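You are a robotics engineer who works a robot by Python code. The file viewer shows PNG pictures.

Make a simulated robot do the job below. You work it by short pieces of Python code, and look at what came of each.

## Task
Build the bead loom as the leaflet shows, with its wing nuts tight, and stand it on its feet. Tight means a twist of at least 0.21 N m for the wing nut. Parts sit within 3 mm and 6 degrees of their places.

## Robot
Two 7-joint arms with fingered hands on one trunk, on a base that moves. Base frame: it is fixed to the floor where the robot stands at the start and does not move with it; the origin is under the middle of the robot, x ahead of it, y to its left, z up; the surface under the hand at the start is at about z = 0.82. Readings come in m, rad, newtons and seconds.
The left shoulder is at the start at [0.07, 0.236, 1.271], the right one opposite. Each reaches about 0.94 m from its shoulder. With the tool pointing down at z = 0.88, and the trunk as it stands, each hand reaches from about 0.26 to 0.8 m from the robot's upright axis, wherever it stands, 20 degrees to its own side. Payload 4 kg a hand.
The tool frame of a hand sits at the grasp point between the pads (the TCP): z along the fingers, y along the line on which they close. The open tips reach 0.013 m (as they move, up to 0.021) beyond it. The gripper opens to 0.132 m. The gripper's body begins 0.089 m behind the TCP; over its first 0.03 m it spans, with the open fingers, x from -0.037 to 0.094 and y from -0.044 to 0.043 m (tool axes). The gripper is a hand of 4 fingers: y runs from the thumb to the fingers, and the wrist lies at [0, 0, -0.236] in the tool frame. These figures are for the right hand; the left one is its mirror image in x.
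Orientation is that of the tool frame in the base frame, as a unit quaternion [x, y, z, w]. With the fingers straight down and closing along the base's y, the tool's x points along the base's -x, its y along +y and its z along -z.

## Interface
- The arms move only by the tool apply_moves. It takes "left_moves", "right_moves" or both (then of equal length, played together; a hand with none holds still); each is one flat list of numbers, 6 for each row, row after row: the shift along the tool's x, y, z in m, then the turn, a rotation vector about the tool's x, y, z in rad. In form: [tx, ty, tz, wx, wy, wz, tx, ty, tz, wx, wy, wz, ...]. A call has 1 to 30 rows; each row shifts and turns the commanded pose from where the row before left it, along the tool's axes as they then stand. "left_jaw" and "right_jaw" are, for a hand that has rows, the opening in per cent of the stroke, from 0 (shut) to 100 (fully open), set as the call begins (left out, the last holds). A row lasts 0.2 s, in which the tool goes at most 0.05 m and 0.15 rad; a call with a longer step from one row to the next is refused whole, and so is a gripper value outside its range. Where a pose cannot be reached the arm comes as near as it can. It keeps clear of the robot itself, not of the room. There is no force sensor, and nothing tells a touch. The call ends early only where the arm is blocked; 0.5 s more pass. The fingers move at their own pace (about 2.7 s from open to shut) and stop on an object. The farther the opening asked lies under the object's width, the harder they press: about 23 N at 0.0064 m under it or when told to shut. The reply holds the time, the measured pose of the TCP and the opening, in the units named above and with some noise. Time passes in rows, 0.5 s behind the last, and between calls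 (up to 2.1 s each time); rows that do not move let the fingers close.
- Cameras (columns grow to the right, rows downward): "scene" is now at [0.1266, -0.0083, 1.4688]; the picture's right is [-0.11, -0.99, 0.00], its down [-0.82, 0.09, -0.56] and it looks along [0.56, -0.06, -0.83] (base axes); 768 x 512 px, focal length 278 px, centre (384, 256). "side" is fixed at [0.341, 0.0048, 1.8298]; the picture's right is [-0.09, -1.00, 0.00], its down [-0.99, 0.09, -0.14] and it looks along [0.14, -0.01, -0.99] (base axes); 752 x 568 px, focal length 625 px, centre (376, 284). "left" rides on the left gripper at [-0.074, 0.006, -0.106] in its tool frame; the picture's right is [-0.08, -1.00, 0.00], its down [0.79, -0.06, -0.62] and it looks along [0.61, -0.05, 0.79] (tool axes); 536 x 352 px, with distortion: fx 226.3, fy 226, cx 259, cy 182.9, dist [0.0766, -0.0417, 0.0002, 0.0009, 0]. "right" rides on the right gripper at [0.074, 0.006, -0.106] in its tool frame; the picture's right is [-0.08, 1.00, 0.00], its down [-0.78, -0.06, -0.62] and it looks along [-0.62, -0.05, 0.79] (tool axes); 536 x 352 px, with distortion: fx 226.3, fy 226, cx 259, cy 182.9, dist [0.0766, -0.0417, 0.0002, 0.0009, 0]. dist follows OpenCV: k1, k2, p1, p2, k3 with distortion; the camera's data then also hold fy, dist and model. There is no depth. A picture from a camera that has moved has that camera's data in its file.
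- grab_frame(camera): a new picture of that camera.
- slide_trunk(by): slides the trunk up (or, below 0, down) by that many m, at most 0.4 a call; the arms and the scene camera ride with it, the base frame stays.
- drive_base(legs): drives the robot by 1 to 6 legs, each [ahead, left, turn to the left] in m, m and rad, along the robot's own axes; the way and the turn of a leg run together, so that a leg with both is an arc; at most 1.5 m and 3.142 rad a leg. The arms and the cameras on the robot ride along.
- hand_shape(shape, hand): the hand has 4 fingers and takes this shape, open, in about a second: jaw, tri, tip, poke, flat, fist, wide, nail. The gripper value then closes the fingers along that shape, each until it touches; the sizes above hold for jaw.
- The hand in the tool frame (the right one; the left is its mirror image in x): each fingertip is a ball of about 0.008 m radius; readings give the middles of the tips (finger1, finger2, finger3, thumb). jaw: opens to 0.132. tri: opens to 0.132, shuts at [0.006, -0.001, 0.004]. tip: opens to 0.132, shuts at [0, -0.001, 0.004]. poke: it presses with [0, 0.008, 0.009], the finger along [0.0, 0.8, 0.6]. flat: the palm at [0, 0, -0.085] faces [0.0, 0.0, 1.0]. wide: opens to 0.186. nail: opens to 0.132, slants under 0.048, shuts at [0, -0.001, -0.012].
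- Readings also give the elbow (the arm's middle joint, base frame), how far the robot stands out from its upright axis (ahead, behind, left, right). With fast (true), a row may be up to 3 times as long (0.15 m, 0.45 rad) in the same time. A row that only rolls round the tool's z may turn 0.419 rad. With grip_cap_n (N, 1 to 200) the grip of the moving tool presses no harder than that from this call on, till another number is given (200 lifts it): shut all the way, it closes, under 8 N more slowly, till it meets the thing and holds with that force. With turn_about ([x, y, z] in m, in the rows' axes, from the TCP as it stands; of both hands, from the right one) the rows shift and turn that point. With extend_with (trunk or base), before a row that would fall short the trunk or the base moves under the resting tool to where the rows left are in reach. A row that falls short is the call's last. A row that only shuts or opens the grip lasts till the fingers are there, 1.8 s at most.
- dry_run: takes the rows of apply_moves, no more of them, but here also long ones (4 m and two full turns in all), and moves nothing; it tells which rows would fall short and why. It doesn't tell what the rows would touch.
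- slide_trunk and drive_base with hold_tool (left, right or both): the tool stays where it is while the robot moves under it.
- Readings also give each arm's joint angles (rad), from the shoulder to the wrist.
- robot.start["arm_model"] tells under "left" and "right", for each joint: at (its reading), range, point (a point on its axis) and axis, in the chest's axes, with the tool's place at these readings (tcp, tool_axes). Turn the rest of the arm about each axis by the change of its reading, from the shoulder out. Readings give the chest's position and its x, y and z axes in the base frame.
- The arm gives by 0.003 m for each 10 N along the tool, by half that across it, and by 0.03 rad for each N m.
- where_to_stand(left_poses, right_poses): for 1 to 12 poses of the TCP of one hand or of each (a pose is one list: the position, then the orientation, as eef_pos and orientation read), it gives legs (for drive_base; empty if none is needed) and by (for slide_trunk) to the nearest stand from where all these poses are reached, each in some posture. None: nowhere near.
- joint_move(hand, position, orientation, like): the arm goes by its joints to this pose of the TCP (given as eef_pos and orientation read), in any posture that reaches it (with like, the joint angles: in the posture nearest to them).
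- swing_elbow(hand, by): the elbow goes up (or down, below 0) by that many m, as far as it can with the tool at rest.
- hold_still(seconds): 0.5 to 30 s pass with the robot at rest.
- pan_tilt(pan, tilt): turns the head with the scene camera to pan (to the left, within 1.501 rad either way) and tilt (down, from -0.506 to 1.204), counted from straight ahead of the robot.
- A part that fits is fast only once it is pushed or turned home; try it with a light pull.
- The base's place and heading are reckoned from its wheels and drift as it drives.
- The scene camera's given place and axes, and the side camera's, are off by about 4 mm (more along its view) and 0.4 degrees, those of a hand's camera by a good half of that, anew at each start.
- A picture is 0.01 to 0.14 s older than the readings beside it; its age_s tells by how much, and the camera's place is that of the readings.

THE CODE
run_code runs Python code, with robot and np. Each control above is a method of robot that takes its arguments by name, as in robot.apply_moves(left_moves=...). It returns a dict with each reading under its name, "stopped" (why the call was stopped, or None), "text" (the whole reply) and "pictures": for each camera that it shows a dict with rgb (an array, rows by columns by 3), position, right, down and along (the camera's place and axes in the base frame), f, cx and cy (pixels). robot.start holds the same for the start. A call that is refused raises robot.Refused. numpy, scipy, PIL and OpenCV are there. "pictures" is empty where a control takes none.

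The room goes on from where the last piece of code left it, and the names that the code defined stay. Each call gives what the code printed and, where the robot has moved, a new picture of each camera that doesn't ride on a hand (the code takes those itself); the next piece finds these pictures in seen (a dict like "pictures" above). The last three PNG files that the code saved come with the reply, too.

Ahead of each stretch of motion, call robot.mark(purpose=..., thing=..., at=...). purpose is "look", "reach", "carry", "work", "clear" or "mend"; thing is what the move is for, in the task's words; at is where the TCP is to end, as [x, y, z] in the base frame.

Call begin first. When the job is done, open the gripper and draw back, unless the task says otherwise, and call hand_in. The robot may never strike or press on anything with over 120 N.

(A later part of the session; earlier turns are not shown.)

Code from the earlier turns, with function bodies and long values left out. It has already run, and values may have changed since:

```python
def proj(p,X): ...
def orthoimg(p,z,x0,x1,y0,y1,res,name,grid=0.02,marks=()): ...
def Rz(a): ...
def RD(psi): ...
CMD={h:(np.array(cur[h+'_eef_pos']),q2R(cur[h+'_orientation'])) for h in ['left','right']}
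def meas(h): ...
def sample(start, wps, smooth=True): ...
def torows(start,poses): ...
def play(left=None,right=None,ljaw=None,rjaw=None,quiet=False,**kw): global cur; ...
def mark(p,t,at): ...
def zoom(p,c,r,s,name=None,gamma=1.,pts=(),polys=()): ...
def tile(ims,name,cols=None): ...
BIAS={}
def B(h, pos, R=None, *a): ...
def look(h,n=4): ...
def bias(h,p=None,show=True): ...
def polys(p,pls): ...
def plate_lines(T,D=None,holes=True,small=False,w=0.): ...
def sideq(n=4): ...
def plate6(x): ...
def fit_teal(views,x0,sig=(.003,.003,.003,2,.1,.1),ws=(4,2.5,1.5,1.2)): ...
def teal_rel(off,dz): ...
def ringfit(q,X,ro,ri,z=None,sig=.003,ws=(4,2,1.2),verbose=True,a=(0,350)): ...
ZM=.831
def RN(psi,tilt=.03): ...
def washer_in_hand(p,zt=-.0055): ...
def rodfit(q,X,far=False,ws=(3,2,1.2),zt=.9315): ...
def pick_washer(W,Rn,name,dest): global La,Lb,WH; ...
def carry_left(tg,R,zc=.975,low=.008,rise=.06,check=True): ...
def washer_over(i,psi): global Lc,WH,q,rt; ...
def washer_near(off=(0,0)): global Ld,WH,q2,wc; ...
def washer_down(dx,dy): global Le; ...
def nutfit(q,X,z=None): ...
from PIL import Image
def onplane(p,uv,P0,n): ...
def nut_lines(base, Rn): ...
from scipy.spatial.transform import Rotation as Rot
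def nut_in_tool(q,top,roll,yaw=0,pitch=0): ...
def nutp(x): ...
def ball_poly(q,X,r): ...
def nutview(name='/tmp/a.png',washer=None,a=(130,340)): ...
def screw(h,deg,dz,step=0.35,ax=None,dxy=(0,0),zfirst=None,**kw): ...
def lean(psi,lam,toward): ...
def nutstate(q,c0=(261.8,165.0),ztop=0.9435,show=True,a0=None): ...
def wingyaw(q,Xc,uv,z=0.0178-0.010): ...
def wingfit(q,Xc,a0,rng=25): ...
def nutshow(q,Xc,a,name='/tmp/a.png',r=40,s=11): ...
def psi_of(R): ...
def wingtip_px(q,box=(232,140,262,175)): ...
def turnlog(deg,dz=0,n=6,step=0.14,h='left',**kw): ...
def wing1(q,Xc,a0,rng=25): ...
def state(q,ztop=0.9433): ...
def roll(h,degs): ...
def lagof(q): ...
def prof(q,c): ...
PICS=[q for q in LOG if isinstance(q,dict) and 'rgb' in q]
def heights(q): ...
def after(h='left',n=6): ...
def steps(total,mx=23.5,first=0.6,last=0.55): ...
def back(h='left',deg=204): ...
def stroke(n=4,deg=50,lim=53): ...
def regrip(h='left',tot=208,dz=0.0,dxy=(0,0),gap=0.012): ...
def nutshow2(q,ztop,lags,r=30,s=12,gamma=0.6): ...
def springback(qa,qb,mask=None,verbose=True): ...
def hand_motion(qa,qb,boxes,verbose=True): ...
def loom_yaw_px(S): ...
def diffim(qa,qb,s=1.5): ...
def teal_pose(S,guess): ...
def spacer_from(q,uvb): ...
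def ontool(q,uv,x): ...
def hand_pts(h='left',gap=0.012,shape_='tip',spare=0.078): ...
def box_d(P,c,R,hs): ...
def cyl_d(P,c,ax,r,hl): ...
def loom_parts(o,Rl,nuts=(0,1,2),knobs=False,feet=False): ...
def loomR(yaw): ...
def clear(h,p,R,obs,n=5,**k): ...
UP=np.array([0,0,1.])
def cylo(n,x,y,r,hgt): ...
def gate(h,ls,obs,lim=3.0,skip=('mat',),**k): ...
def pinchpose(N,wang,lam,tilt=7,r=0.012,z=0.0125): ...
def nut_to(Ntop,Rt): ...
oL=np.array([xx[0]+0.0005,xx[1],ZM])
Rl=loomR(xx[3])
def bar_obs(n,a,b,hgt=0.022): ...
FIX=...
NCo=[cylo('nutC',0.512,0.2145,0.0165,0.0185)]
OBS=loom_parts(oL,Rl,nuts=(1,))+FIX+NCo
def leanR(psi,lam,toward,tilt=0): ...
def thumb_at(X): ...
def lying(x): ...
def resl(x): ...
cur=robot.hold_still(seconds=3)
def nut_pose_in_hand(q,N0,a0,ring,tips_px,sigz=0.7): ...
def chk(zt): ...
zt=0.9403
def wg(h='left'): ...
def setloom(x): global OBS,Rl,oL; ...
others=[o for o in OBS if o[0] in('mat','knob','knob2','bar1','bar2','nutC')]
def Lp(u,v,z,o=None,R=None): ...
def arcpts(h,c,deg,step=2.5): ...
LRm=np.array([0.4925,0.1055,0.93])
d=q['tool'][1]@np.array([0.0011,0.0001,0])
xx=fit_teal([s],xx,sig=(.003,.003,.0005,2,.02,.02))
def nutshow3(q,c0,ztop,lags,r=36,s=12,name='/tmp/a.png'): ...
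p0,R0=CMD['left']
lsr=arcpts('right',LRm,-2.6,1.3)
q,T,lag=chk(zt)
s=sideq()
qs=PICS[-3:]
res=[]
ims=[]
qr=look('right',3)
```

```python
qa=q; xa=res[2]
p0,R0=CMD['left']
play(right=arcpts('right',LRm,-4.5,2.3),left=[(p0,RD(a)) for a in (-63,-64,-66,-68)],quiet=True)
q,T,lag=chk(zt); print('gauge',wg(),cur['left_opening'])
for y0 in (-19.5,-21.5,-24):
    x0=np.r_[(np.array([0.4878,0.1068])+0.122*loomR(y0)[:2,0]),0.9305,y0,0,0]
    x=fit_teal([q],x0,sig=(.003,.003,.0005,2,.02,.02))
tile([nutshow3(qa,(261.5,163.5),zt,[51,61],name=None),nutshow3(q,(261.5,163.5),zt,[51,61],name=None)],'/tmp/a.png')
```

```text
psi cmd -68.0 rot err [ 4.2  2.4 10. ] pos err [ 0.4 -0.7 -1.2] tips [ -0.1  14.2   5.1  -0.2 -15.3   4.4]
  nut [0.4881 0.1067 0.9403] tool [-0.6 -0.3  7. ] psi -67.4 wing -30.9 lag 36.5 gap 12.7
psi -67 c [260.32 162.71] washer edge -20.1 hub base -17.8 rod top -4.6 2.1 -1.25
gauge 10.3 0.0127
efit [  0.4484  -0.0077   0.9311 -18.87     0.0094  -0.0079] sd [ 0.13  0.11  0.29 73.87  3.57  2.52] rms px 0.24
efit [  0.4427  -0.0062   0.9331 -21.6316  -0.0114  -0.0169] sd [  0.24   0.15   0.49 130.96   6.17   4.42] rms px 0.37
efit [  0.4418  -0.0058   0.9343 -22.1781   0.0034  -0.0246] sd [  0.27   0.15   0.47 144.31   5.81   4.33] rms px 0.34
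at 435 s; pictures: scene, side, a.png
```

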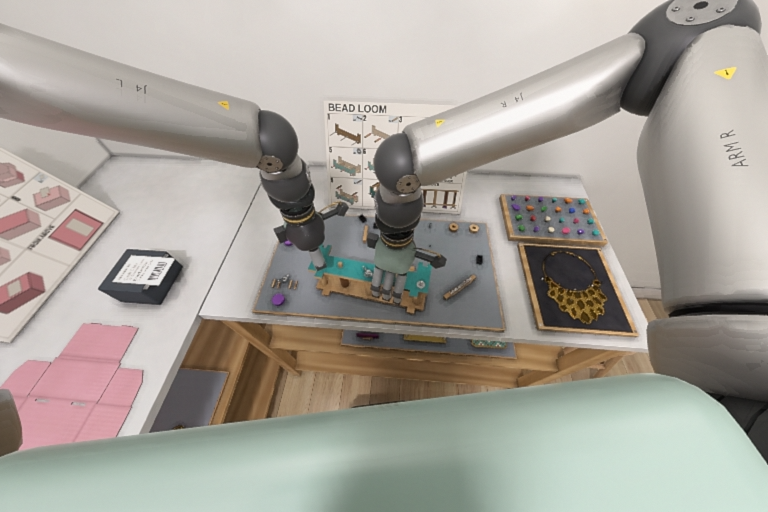

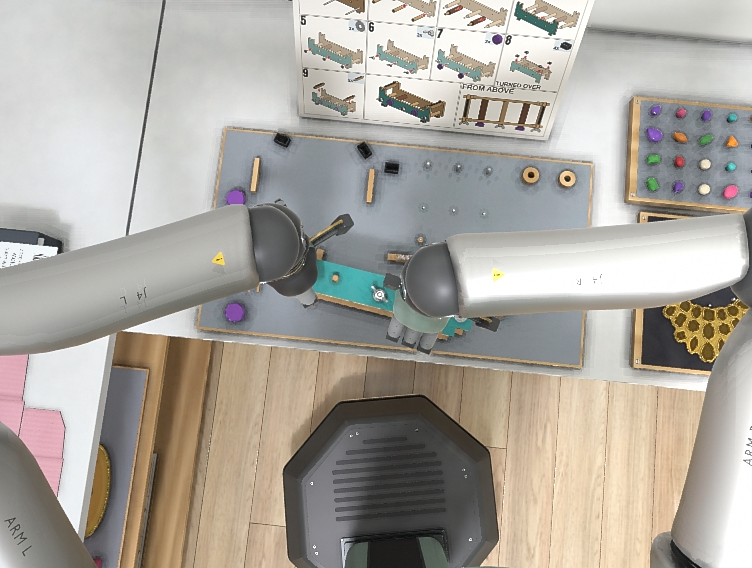

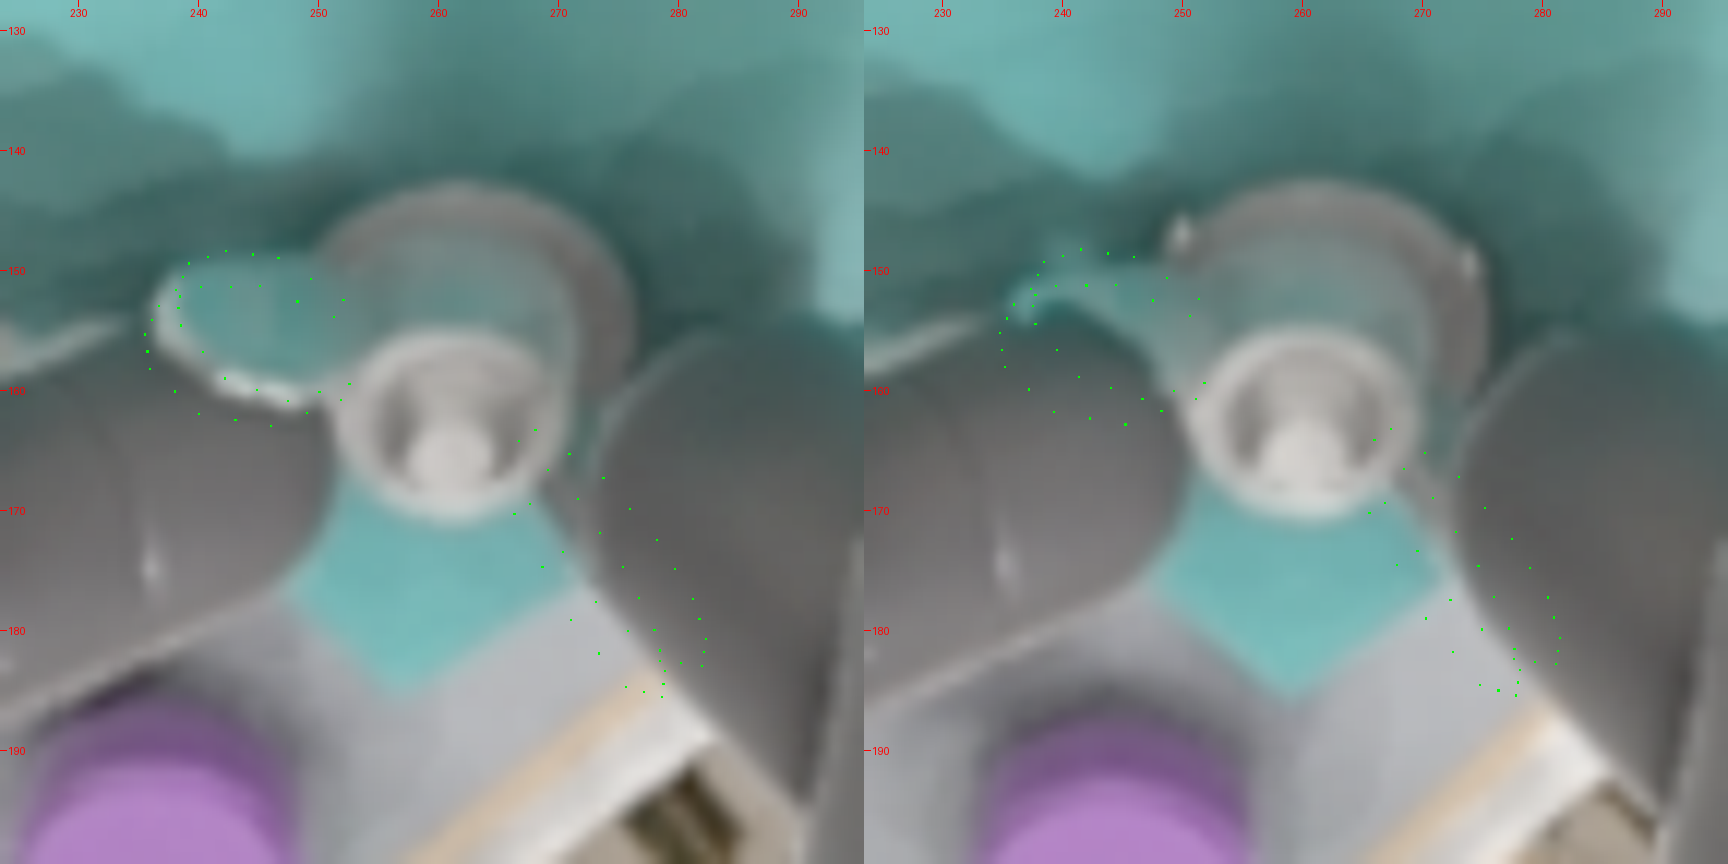

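```python
qr=look('right',3); ql=look('left',3)
tile([Image.fromarray(qr['rgb']).resize((1072,704)),Image.fromarray(ql['rgb']).resize((1072,704))],'/tmp/a.png',1)
x0=np.r_[(np.array([0.4878,0.1068])+0.122*loomR(-19)[:2,0]),0.9305,-19,0,0]
xx=fit_teal([ql,qr],x0,sig=(.003,.003,.0005,2,.02,.02)); setloom(xx)
obs=loom_parts(oL,Rl,nuts=(0,1))+others
print(clear('right',*qr['tool'],obs,4,gap=0.075,shape_='jaw'), cur['right_fingertips'])
print(clear('left',*ql['tool'],obs,5,gap=0.012,spare=0.091), cur['left_fingertips'])
```

```text
efit [  0.4495  -0.0083   0.9323 -18.8243  -0.0008  -0.0043] sd [ 0.03  0.03  0.06 18.91  1.47  0.42] rms px 0.39
[(np.float64(9.5), 'teal', [-0.0, -48.0, 4.0]), (np.float64(18.9), 'teal tab', [23.0, 47.0, 4.0]), (np.float64(21.4), 'roller', [-0.0, -48.0, 4.0]), (np.float64(26.8), 'pin', [-0.0, -48.0, 4.0])] [[0.0234, 0.046, 0.0042], [0.0, 0.0469, 0.0046], [-0.0224, 0.046, 0.0052], [-0.0001, -0.0474, 0.0028]]
[(np.float64(-12.1), 'nut0', [0.0, 13.0, 5.0]), (np.float64(1.2), 'rod0', [0.0, 13.0, 5.0]), (np.float64(3.3), 'teal', [0.0, 13.0, 5.0]), (np.float64(5.3), 'teal tab', [0.0, -16.0, 3.0]), (np.float64(13.7), 'spacer0', [0.0, 13.0, 5.0])] [[-0.0232, 0.0986, -0.0092], [-0.0001, 0.0142, 0.0051], [0.0239, 0.1015, -0.0104], [-0.0002, -0.0153, 0.0044]]
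at 435 s; pictures: a.png
```

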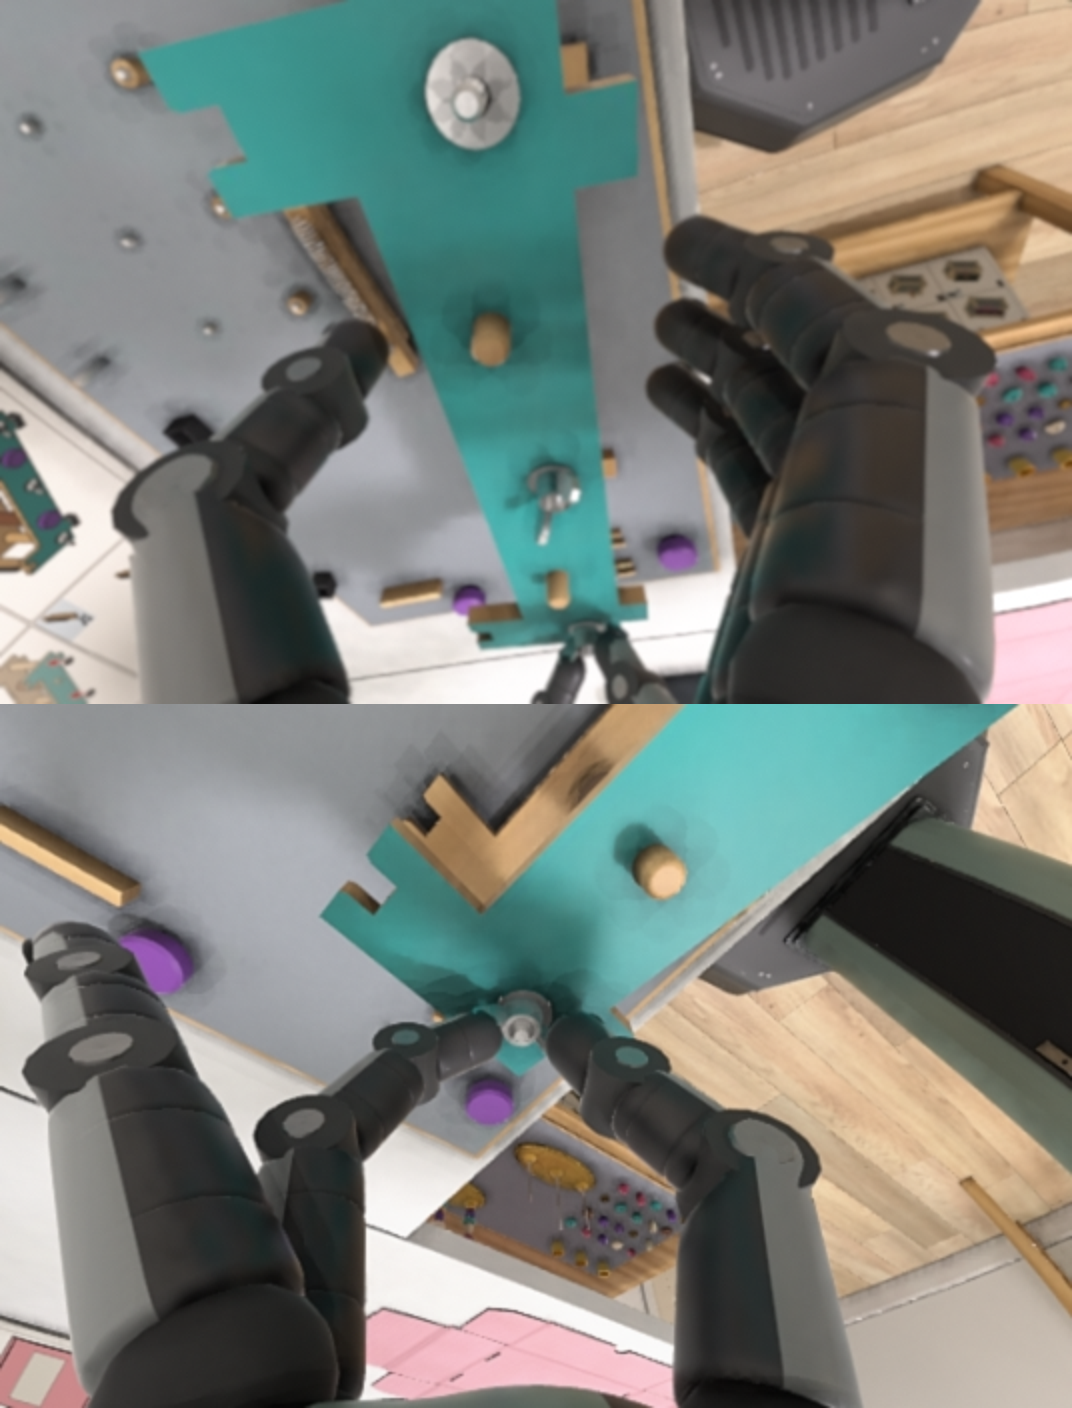

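```python
qa=q
p0,R0=CMD['left']
play(left=[(p0,RD(a)) for a in (-69.5,-71.5,-73)],quiet=True)
q,T,lag=chk(zt); print('gauge',wg(),cur['left_opening']); qr=look('right',3)
for y0 in (-19,-21.5,-24):
    x0=np.r_[(np.array([0.4885,0.1068])+0.122*loomR(y0)[:2,0]),0.9305,y0,0,0]
    x=fit_teal([qr],x0,sig=(.003,.003,.0005,2,.02,.02))
tile([nutshow3(qa,(261.5,163.5),zt,[56,66],name=None),nutshow3(q,(261.5,163.5),zt,[56,66],name=None),Image.fromarray(qr['rgb']).resize((864,567))],'/tmp/a.png',2)
```

```text
psi cmd -73.0 rot err [ 3.9  5.3 11.9] pos err [ 0.7 -0.7 -0.5] tips [ -0.2  14.9   5.4  -0.2 -15.3   4.4]
  nut [0.4887 0.1074 0.9403] tool [-0.   0.4  7.7] psi -72.3 wing 9.2 lag 81.5 gap 13.4
psi -72 c [259.21 162.86] washer edge -20.1 hub base -17.4 rod top -2.3 3.5 0.6
gauge 11.5 0.013
efit [  0.45    -0.0076   0.9322 -19.3467   0.0025  -0.0039] sd [ 0.03  0.02  0.07 19.02  1.65  0.43] rms px 0.29
efit [  0.4448  -0.0064   0.9321 -21.9858   0.0234  -0.0018] sd [ 0.07  0.09  0.12 36.73  1.94  0.89] rms px 0.35
efit [  0.4392  -0.005    0.9333 -23.8975   0.0371  -0.0082] sd [ 0.07  0.11  0.23 39.22  2.06  1.81] rms px 0.32
at 436 s; pictures: scene, side, a.png
```

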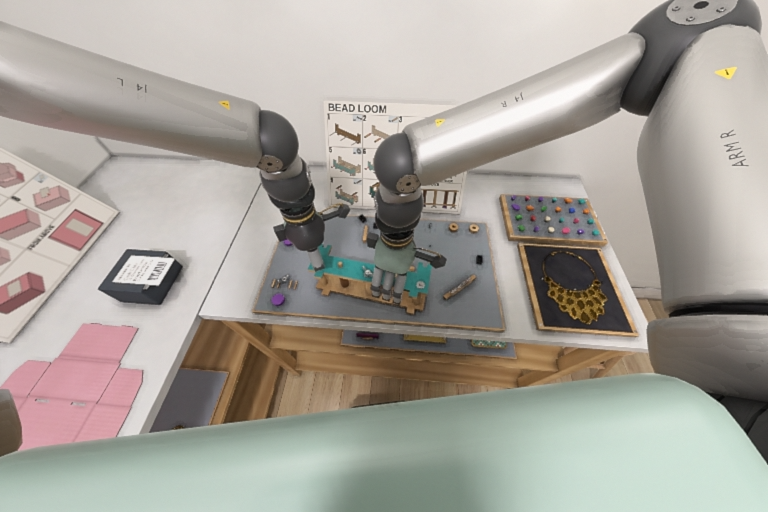

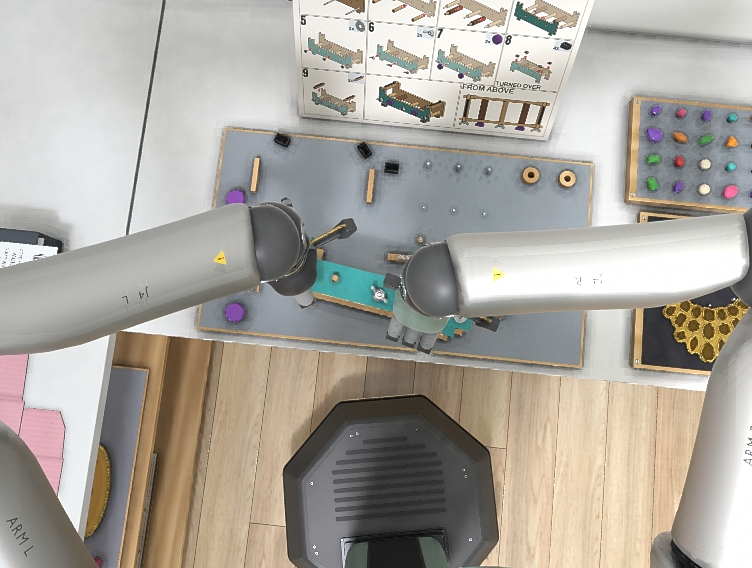

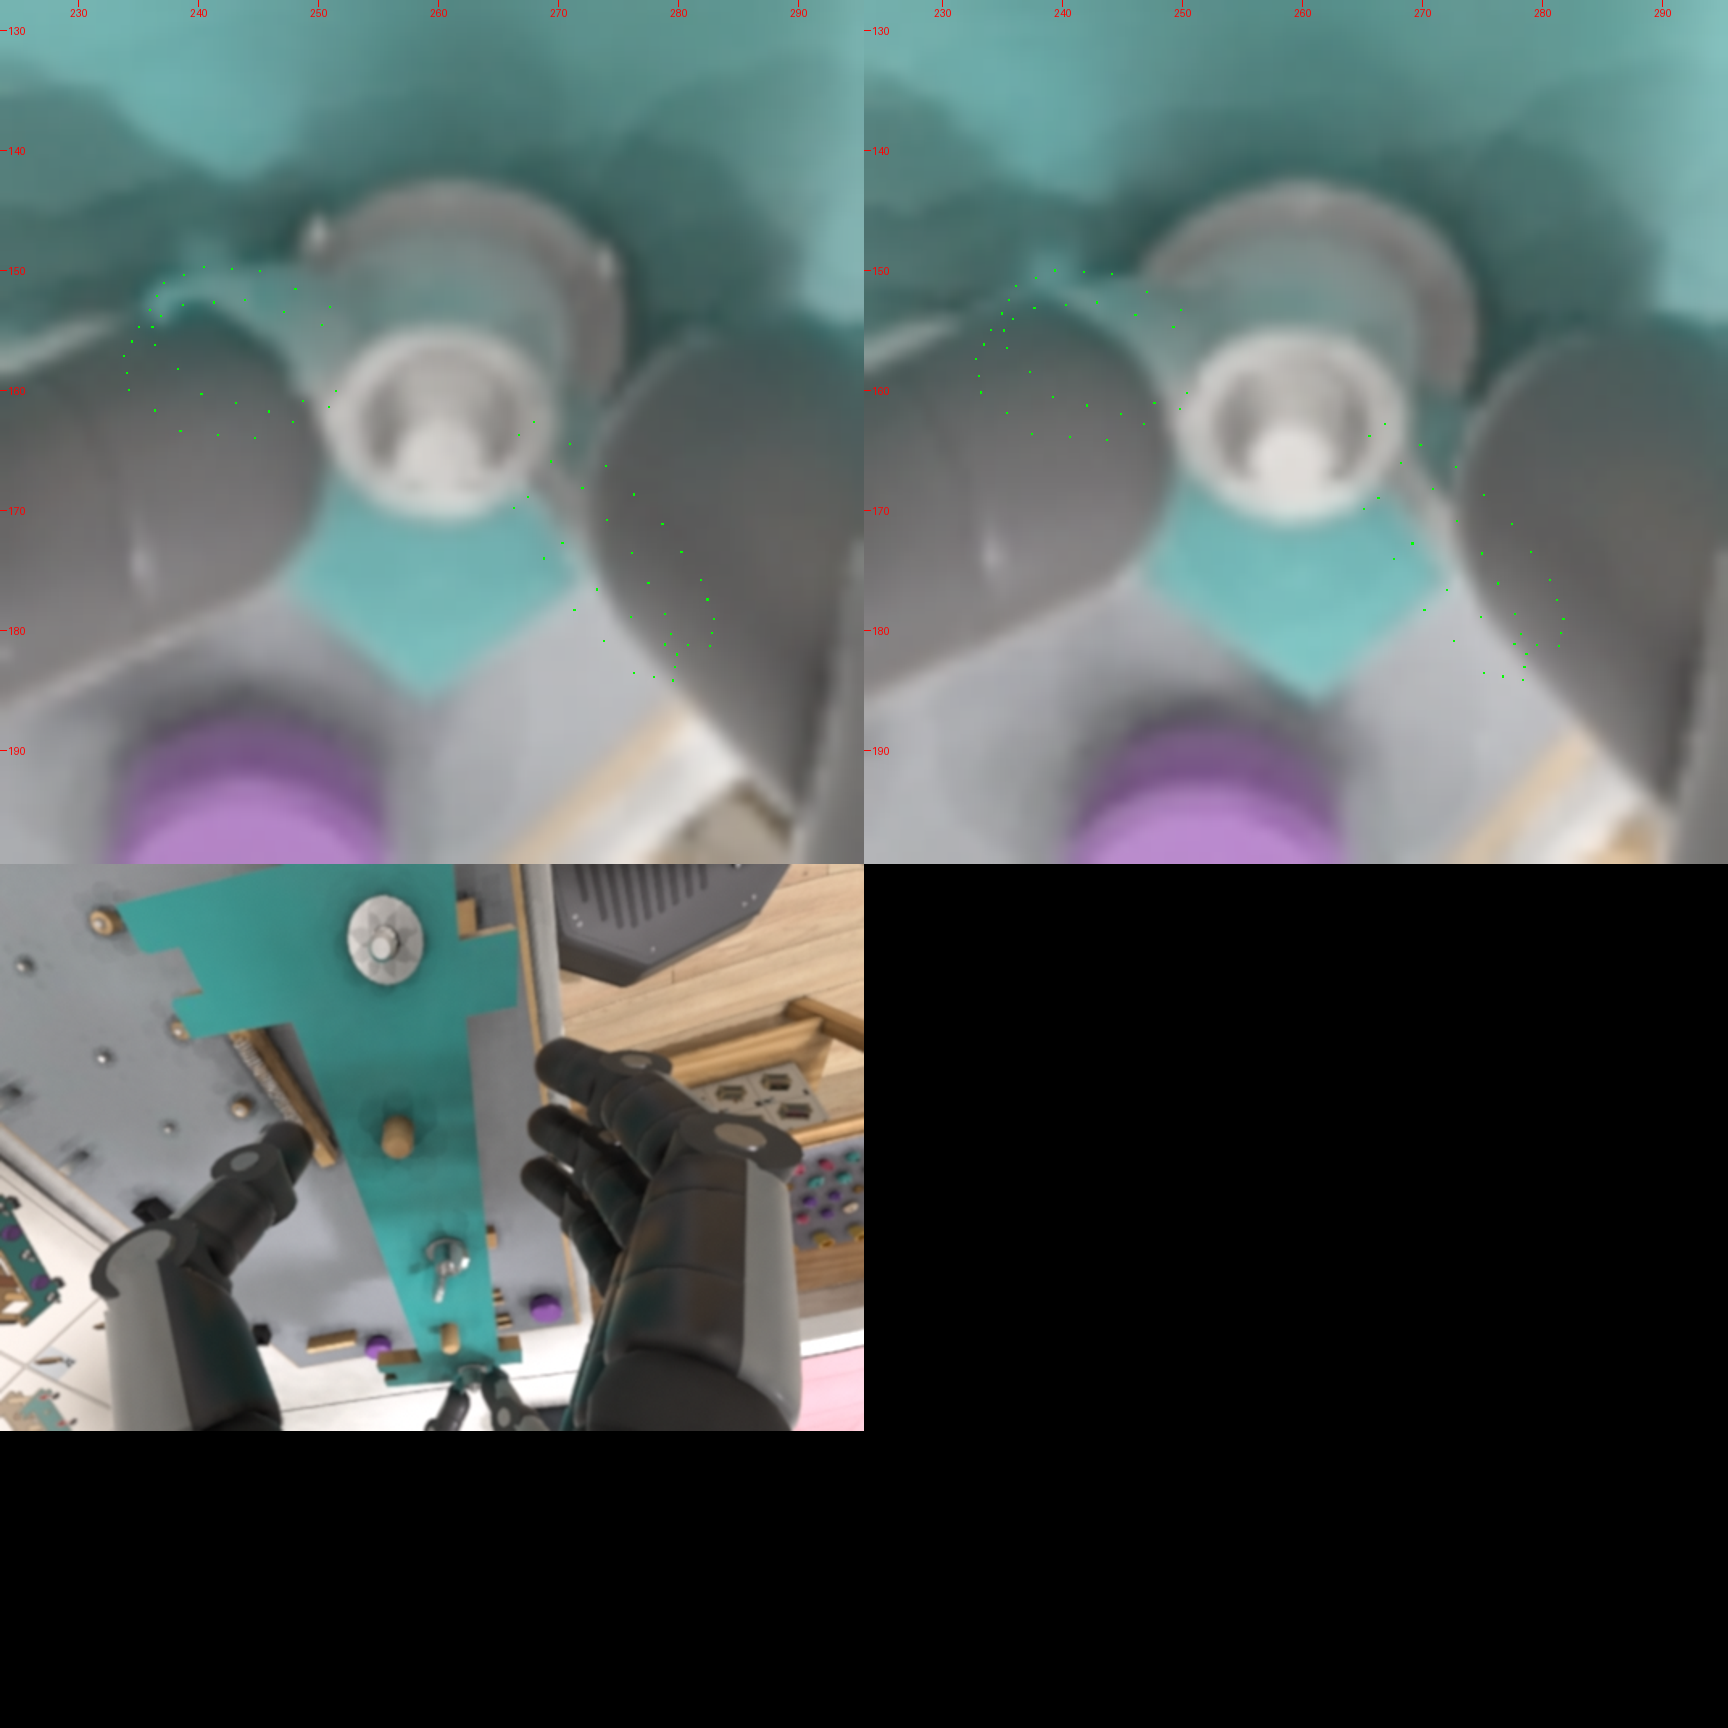

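```python
xx=np.array([0.4495,-0.0078,0.9305,-19.2,0,0]); setloom(xx)
print([o[0] for o in FIX] if isinstance(FIX,list) else FIX, NCo)
def boxo(n,a,b,w,hgt):
    a=np.array(tuple(a)+(ZM+hgt/2,)); b=np.array(tuple(b)+(ZM+hgt/2,)); d=(b-a)/np.linalg.norm(b-a)
    return (n,lambda P:box_d(P,(a+b)/2,np.c_[d,np.cross(UP,d),UP],np.array([np.linalg.norm(b-a)/2,w/2,hgt/2])))
# picture of nut C taken earlier by the left camera
for i in (51,55,68,69): 
    p=PICS[i]; print(i,proj(p,[0.512,0.2145,0.84]))
p=PICS[51]
orthoimg(p,ZM+0.005,0.43,0.56,0.15,0.28,0.00015,'/tmp/a.png',grid=0.01)
```

```text
['mat', 'knob', 'knob2', 'bar1', 'bar2'] [('nutC', <function cylo.<locals>.<lambda> at 0x7f113da565c0>)]
51 [172.6509 121.0592]
55 [261.0022 -59.2995]
68 [144.0428  23.8911]
69 [138.8475  46.7189]
at 436 s; pictures: a.png
```

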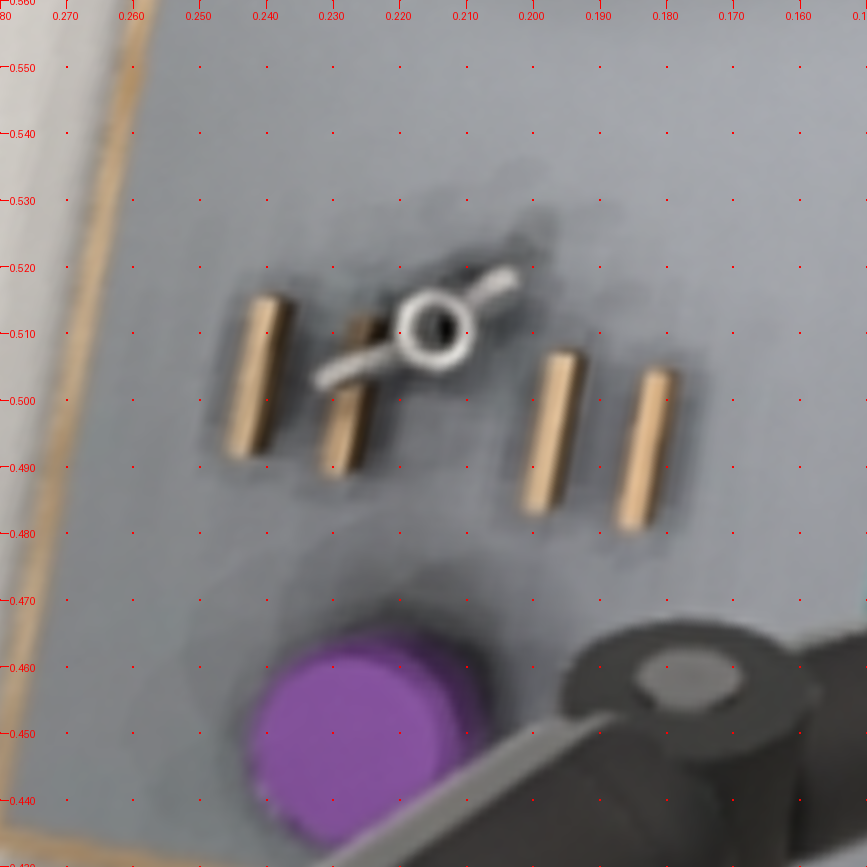

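```python
rails=[boxo('rail1',(0.4915,0.2438),(0.5155,0.2395),0.004,0.005),boxo('rail2',(0.489,0.2293),(0.5128,0.225),0.004,0.005),boxo('rail3',(0.483,0.1995),(0.507,0.1953),0.004,0.005),boxo('rail4',(0.4805,0.1853),(0.5045,0.181),0.004,0.005)]
fixed=[o for o in OBS if o[0] in('mat','knob','knob2','bar1','bar2')]+rails
obs=loom_parts(oL,Rl,nuts=(0,1))+fixed
NC=np.array([0.5105,0.2125,0.841])
for wang in (119,-61):
  for lam in (0,10,20):
    p,R=pinchpose(NC,wang,lam,7,0.0115,0.013)
    print(wang,lam,p,clear('left',p,R,obs,4,gap=0.014,spare=0.091))
    print('    ',clear('left',p,R,obs,3,gap=0.0,spare=0.091))
RRod=oL+0.122*Rl[:,0]; print(RRod)
for wang in (119,90,60,30,0):
    p,R=pinchpose(np.r_[RRod[:2],0.944],wang,20,7,0.0115,0.013)
    print(wang,clear('left',p,R,[o for o in obs if o[0]!='rod2'],2,gap=0.0,spare=0.091))
```

```text
119 0 [0.515  0.2018 0.8484] [(np.float64(1.1), 'rail3', [0.0, 14.0, 5.0]), (np.float64(3.3), 'mat', [0.0, -17.0, 3.0]), (np.float64(6.4), 'rail4', [0.0, 14.0, 5.0]), (np.float64(13.8), 'rail2', [0.0, -17.0, 3.0])]
     [(np.float64(0.2), 'rail3', [0.0, 6.0, 5.0]), (np.float64(4.3), 'mat', [0.0, -10.0, 3.0]), (np.float64(9.8), 'rail4', [0.0, 6.0, 5.0])]
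119 10 [0.5153 0.2012 0.8483] [(np.float64(1.0), 'rail3', [0.0, 14.0, 5.0]), (np.float64(3.3), 'mat', [0.0, -17.0, 3.0]), (np.float64(6.3), 'rail4', [0.0, 14.0, 5.0]), (np.float64(11.0), 'teal', [23.0, 61.0, -55.0])]
     [(np.float64(0.2), 'rail3', [0.0, 6.0, 5.0]), (np.float64(4.3), 'mat', [0.0, -10.0, 3.0]), (np.float64(9.8), 'rail4', [0.0, 6.0, 5.0])]
119 20 [0.5157 0.2005 0.8481] [(np.float64(1.0), 'rail3', [0.0, 14.0, 5.0]), (np.float64(3.3), 'mat', [0.0, -17.0, 3.0]), (np.float64(6.2), 'rail4', [0.0, 14.0, 5.0]), (np.float64(9.9), 'spacer0', [23.0, 61.0, -55.0])]
     [(np.float64(0.2), 'rail3', [0.0, 6.0, 5.0]), (np.float64(4.3), 'mat', [0.0, -10.0, 3.0]), (np.float64(9.4), 'rail4', [0.0, 9.0, 2.0])]
-61 0 [0.506  0.2232 0.8484] [(np.float64(3.1), 'rail2', [0.0, 14.0, 5.0]), (np.float64(3.3), 'mat', [0.0, -17.0, 3.0]), (np.float64(4.2), 'rail1', [0.0, 14.0, 5.0]), (np.float64(7.7), 'rail3', [0.0, -17.0, 3.0])]
     [(np.float64(-0.0), 'rail2', [0.0, 6.0, 5.0]), (np.float64(4.3), 'mat', [0.0, -10.0, 3.0]), (np.float64(5.8), 'rail1', [0.0, 6.0, 5.0])]
-61 10 [0.5057 0.2238 0.8483] [(np.float64(3.1), 'rail2', [0.0, 14.0, 5.0]), (np.float64(3.3), 'mat', [0.0, -17.0, 3.0]), (np.float64(4.1), 'rail1', [0.0, 14.0, 5.0]), (np.float64(7.6), 'rail3', [0.0, -17.0, 3.0])]
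     [(np.float64(-0.0), 'rail2', [0.0, 6.0, 5.0]), (np.float64(4.3), 'mat', [0.0, -10.0, 3.0]), (np.float64(5.8), 'rail1', [0.0, 6.0, 5.0])]
-61 20 [0.5053 0.2245 0.8481] [(np.float64(3.0), 'rail2', [0.0, 14.0, 5.0]), (np.float64(3.3), 'mat', [0.0, -17.0, 3.0]), (np.float64(3.9), 'rail1', [0.0, 14.0, 5.0]), (np.float64(7.5), 'rail3', [0.0, -17.0, 3.0])]
     [(np.float64(-0.0), 'rail2', [0.0, 6.0, 5.0]), (np.float64(4.3), 'mat', [0.0, -10.0, 3.0]), (np.float64(5.8), 'rail1', [0.0, 6.0, 5.0])]
[ 0.4094 -0.123   0.831 ]
119 [(np.float64(7.3), 'teal', [0.0, -10.0, 3.0]), (np.float64(13.8), 'teal post', [0.0, -10.0, 3.0])]
90 [(np.float64(7.3), 'teal', [0.0, -10.0, 3.0]), (np.float64(15.5), 'teal post', [0.0, -12.0, -0.0])]
60 [(np.float64(7.3), 'teal', [0.0, -10.0, 3.0]), (np.float64(13.8), 'teal tab', [0.0, 6.0, 5.0])]
30 [(np.float64(7.3), 'teal', [0.0, -10.0, 3.0]), (np.float64(9.7), 'teal tab', [0.0, 6.0, 5.0])]
0 [(np.float64(7.3), 'teal', [0.0, -10.0, 3.0]), (np.float64(8.6), 'teal tab', [0.0, 6.0, 5.0])]
at 436 s; pictures: none, as the robot has not moved
```

```python
pC,RC=pinchpose(NC,-61,20,7,0.0115,0.0137)
p0,R0=CMD['left']
hov=pC+[0,0,0.028]
lsL=[(p0,RD(-66)),(p0,RD(-60))]+sample((p0,RD(-60)),[(p0+[0,0.004,0.028],RD(-58),0.018),(np.array([0.503,0.195,0.972]),RC,0.04),(hov+[0,0,0.03],RC,0.04),(hov,RC,0.02)])
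pR,RR=CMD['right']
WAIT=np.array([0.40,-0.30,1.00])
lsR=sample(CMD['right'],[(pR+[0,-0.003,0.04],RR,0.025),(WAIT,RD(70),0.045)])
obsL=[o for o in obs if o[0] not in('nut0','rod0')]+NCo
gate('left',lsL,obsL,2.5,gap=0.03,spare=0.095)
gate('right',lsR,obs,3,gap=0.075,shape_='jaw')
for p,R in lsL[:6]: print(clear('left',p,R,[o for o in obs if o[0]=='nut0'],1,gap=0.03))
print(robot.dry_run(left_moves=torows(CMD['left'],lsL+[(pC,RC)]))['text'][:200])
mark('reach','last wing nut',hov)
play(left=lsL,right=lsR,ljaw=0.03,rjaw=0.044)
print(cur['left_joint angles'],cur.get("left joints allow a turn about the tool's z of"),cur.get("right joints allow a turn about the tool's z of"))
q=look('left',5); bias('left',q); print(proj(q,NC))
zoom(q,proj(q,NC),45,9,'/tmp/a.png',gamma=0.8,polys=polys(q,nut_lines(NC-[0,0,0.01],Rz(-61))))
```

```text
rows 12 worst (np.float64(4.6), 'teal', [0.0, 22.0, 5.0])
rows 9 worst (np.float64(10.4), 'teal', [-0.0, -48.0, 4.0])
[(np.float64(-3.3), 'nut0', [0.0, 22.0, 5.0])]
[(np.float64(-3.1), 'nut0', [0.0, 22.0, 5.0])]
[(np.float64(1.8), 'nut0', [0.0, 22.0, 5.0])]
[(np.float64(11.8), 'nut0', [0.0, -25.0, 4.0])]
[(np.float64(13.9), 'nut0', [0.0, -25.0, 4.0])]
[(np.float64(27.8), 'nut0', [0.0, -25.0, 4.0])]
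left hand would fall short: row 9, 10, 13 (row 9: joint 3, 7 at its end (1 is at the shoulder); short by 0.022 m and 0.017 rad; another posture of the arm reaches the last pose; with extend_with the r
left t=438.6 pos [0.503  0.2122 0.929 ] err mm [ -2.3 -12.3  52.2] rot mrad [ 6.4  3.5 14.3] open 0.0291 q [2.176, 0.81, -2.559, 2.157, -0.6, -0.096, -3.007]
right t=438.6 pos [ 0.4016 -0.2995  1.0003] err mm [1.6 0.5 0.3] rot mrad [-2.1 -3.9  0.9] open 0.0432 q [2.22, 1.054, -2.194, 2.297, -1.339, 0.192, -0.051]
[2.176, 0.81, -2.559, 2.157, -0.6, -0.096, -3.007] [0.0, -6.109] [2.967, -2.967]
left tool [0.5017 0.2131 0.9296] bias mm [ -3.6  -11.35  52.78] mrad [ 7.7  3.3 14.5] cam-eef [-2.6  1.9  1.2]
[260.8837 140.0391]
at 439 s; pictures: scene, side, a.png
```

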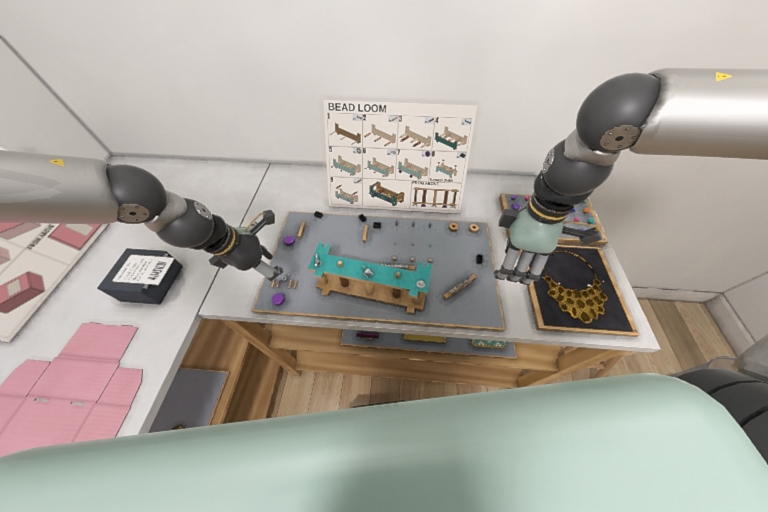

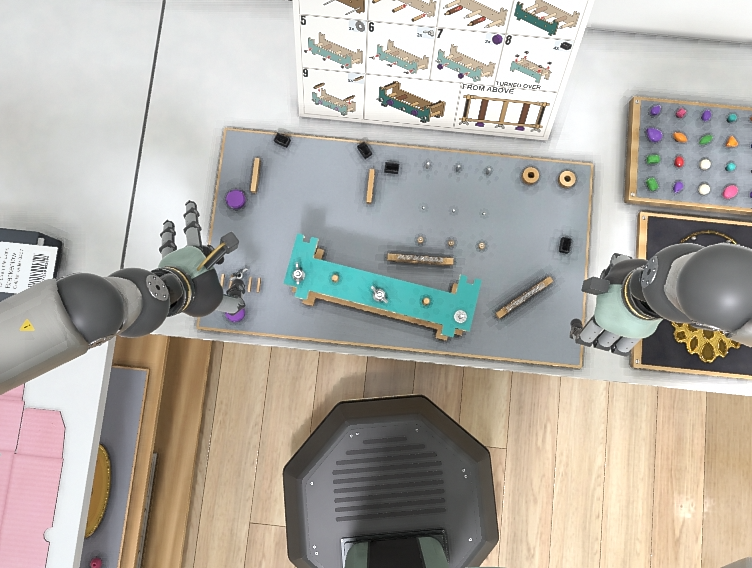

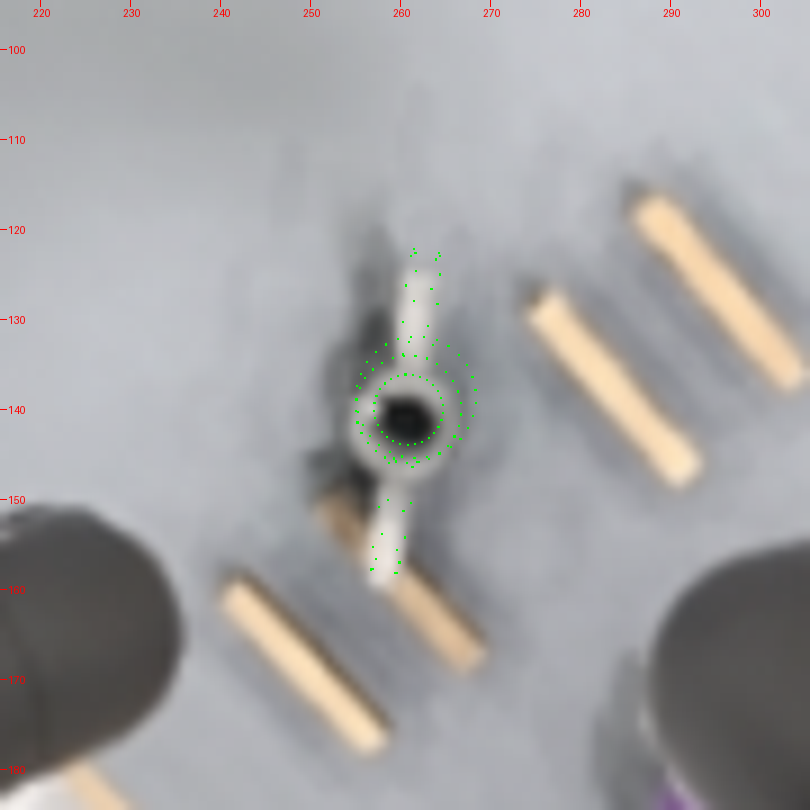

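```python
print(cur['text'][:900])
print('row9',lsL[8][0],'row8',lsL[7][0])
r=robot.dry_run(left_moves=[0,0,0,0,0,0]); print(r['text']); print({k:v for k,v in r.items() if k not in('pictures','text')})
e,Re=meas('left'); print(e, (e+np.array(cur['left_fingertips'])@Re.T).round(4))
X,rr=nutfit(q,np.array([0.5105,0.2125,0.841])); print(X,rr,wingfit(q,X,-61,15))
```

```text
t: 438.6
left_eef_pos: [0.503, 0.2122, 0.929]
left_orientation: [0.484, 0.856, -0.033, 0.177]
left_opening: 0.0291
left_shape: tip
left_fingertips: [[-0.0226, 0.1031, -0.0123], [0.0, 0.0234, 0.0053], [0.0232, 0.1017, -0.0137], [0.0, -0.0236, 0.0044]]
left_joint angles: [2.176, 0.81, -2.559, 2.157, -0.6, -0.096, -3.007]
left_elbow: [0.291, 0.4783, 1.3927]
left hand out of reach, approached as far as the arm can: row 9 (row 9: joint 3, 7 at its end (1 is at the shoulder); short by 0.022 m and 0.0 rad)
right_eef_pos: [0.4016, -0.2995, 1.0003]
right_orientation: [-0.574, 0.819, -0.002, 0.001]
right_opening: 0.0432
right_shape: jaw
right_fingertips: [[0.0233, 0.03, 0.0046], [0.0, 0.0297, 0.0063], [-0.0236, 0.03, 0.0054], [-0.0004, -0.031, 0.0037]]
right_joint angles: [2.22, 1.054, -2.194, 2.297, -1.339, 0.192, -0.051]
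right_elbow: [0.2359, -0.5269, 1.3722]
left joints allow a turn about the t
row9 [0.5051 0.2215 0.9103] row8 [0.5042 0.2097 0.9394]
every row is in reach
left fingertips at the last pose, as now bent (base frame): [[0.598, 0.25, 0.96], [0.524, 0.223, 0.927], [0.575, 0.287, 0.945], [0.485, 0.198, 0.923]]
{'stopped': None, 'every row is in reach': '', 'left fingertips at the last pose, as now bent (base frame)': [[0.598, 0.25, 0.96], [0.524, 0.223, 0.927], [0.575, 0.287, 0.945], [0.485, 0.198, 0.923]]}
[0.503  0.2122 0.929 ] [[0.5969 0.2511 0.9599]
 [0.5241 0.2234 0.9267]
 [0.5739 0.2881 0.9457]
 [0.4844 0.1987 0.9222]]
efit [0.5101 0.2149 0.0046 0.0033] sd [0.13 0.12 0.11 0.15] rms px 0.44
[0.5101 0.2149 0.841 ] [0.0046 0.0033] -61.0
at 439 s; pictures: scene, side
```

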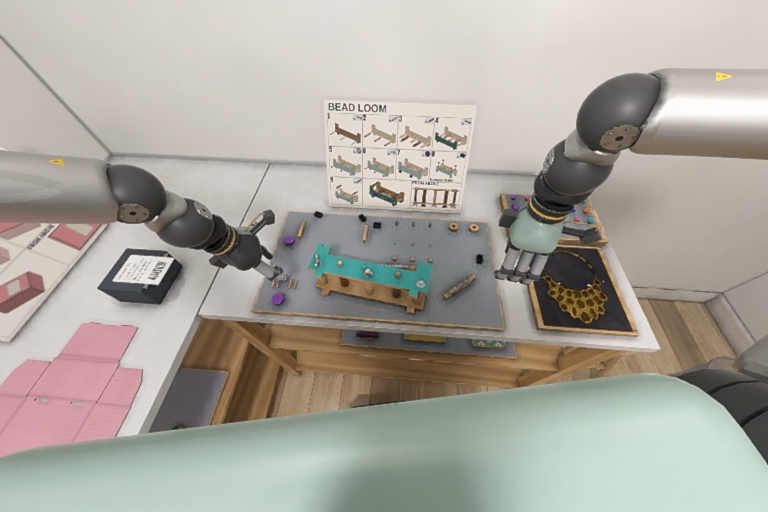

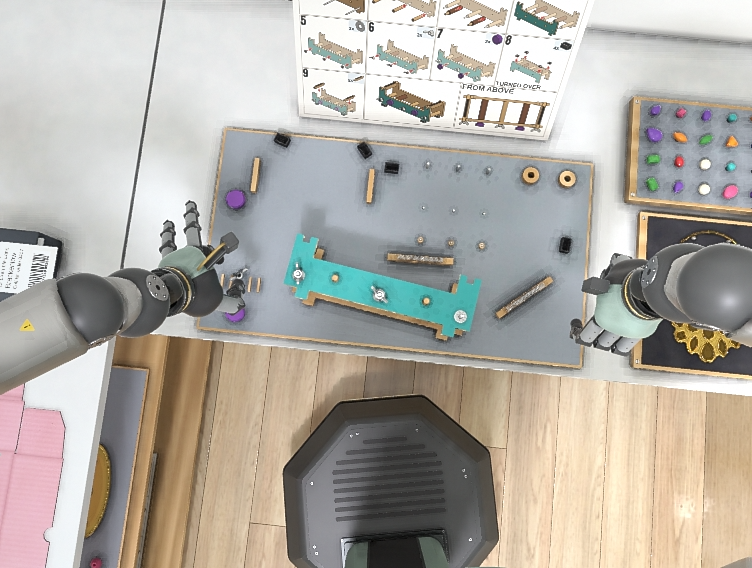

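```python
CMD['left']=(e+np.array([0.0007,-0.0008,0.0001]),RC)
BIAS['left']=(np.array([-0.0003,0.0008,-0.0011]),np.eye(3))
def okrun(show=False,**seq):
    r=robot.dry_run(**{h+'_moves':torows(CMD[h],s) for h,s in seq.items()}); t=r['text']
    good='every row is in reach' in t
    if show or not good: print(t[:420])
    return good
for wang,lam in ((-61,0),(-61,6),(-61,12),(-50,10)):
    p,R=pinchpose(NC,wang,lam,7,0.0115,0.0137)
    ls=sample(CMD['left'],[(p+[0,0,0.03],R,0.03),(p,R,0.015)],False); print(wang,lam,okrun(left=ls))
```

```text
-61 0 True
-61 6 True
-61 12 True
-50 10 True
at 439 s; pictures: scene, side
```

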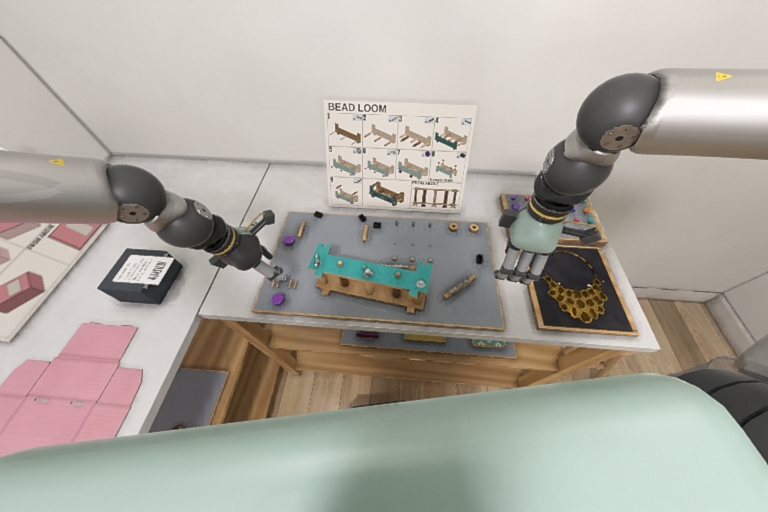

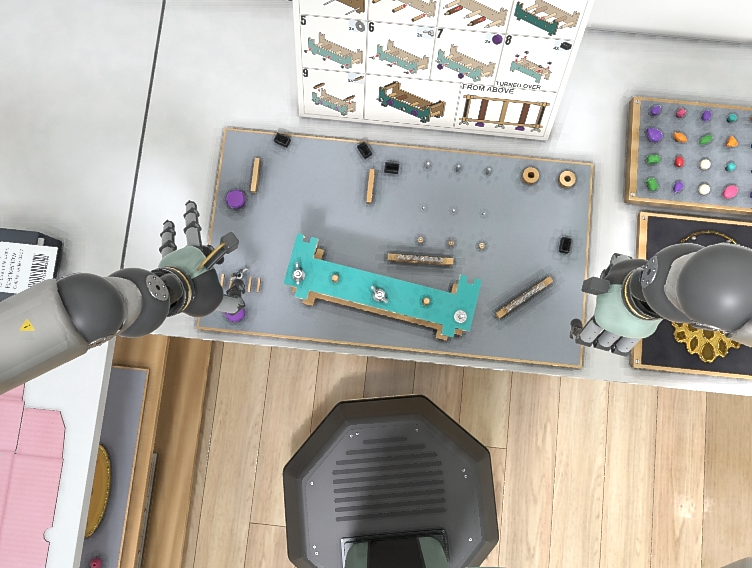

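```python
NC=np.array([0.5103,0.2140,0.841])
pC,RC=pinchpose(NC,-61,10,7,0.0115,0.0137)
ls=sample(CMD['left'],[B('left',pC+[0,0,0.035],RC,0.025),B('left',pC+[0,0,0.016],RC,0.012)])
gate('left',ls,obs+NCo,1.5,gap=0.02,spare=0.095); assert okrun(left=ls)
play(left=ls,ljaw=0.016)
q=look('left',5); bias('left',q)
X,rr=nutfit(q,NC); a=wingfit(q,X,-61,15); print(X,rr,a)
zoom(q,proj(q,X),36,12,'/tmp/a.png',gamma=0.8,polys=polys(q,nut_lines(X-[0,0,0.01],Rz(a))))
```

```text
rows 5 worst (np.float64(3.8), 'nutC', [0.0, -20.0, 3.0])
left t=440.0 pos [0.5048 0.225  0.8669] err mm [-1.   0.5  0.8] rot mrad [ 1.5  3.2 16.9] open 0.0142 q [1.943, 0.716, -2.428, 2.012, -0.756, -0.131, -3.011]
left tool [0.5041 0.2258 0.8666] bias mm [-1.64  1.22  0.44] mrad [ 3.1  4.5 15.9] cam-eef [-1.3  1.5 -0.7]
efit [0.5099 0.2136 0.0055 0.0032] sd [0.06 0.06 0.06 0.06] rms px 0.18
[0.5099 0.2136 0.841 ] [0.0055 0.0032] -60.0
at 440 s; pictures: scene, side, a.png
```

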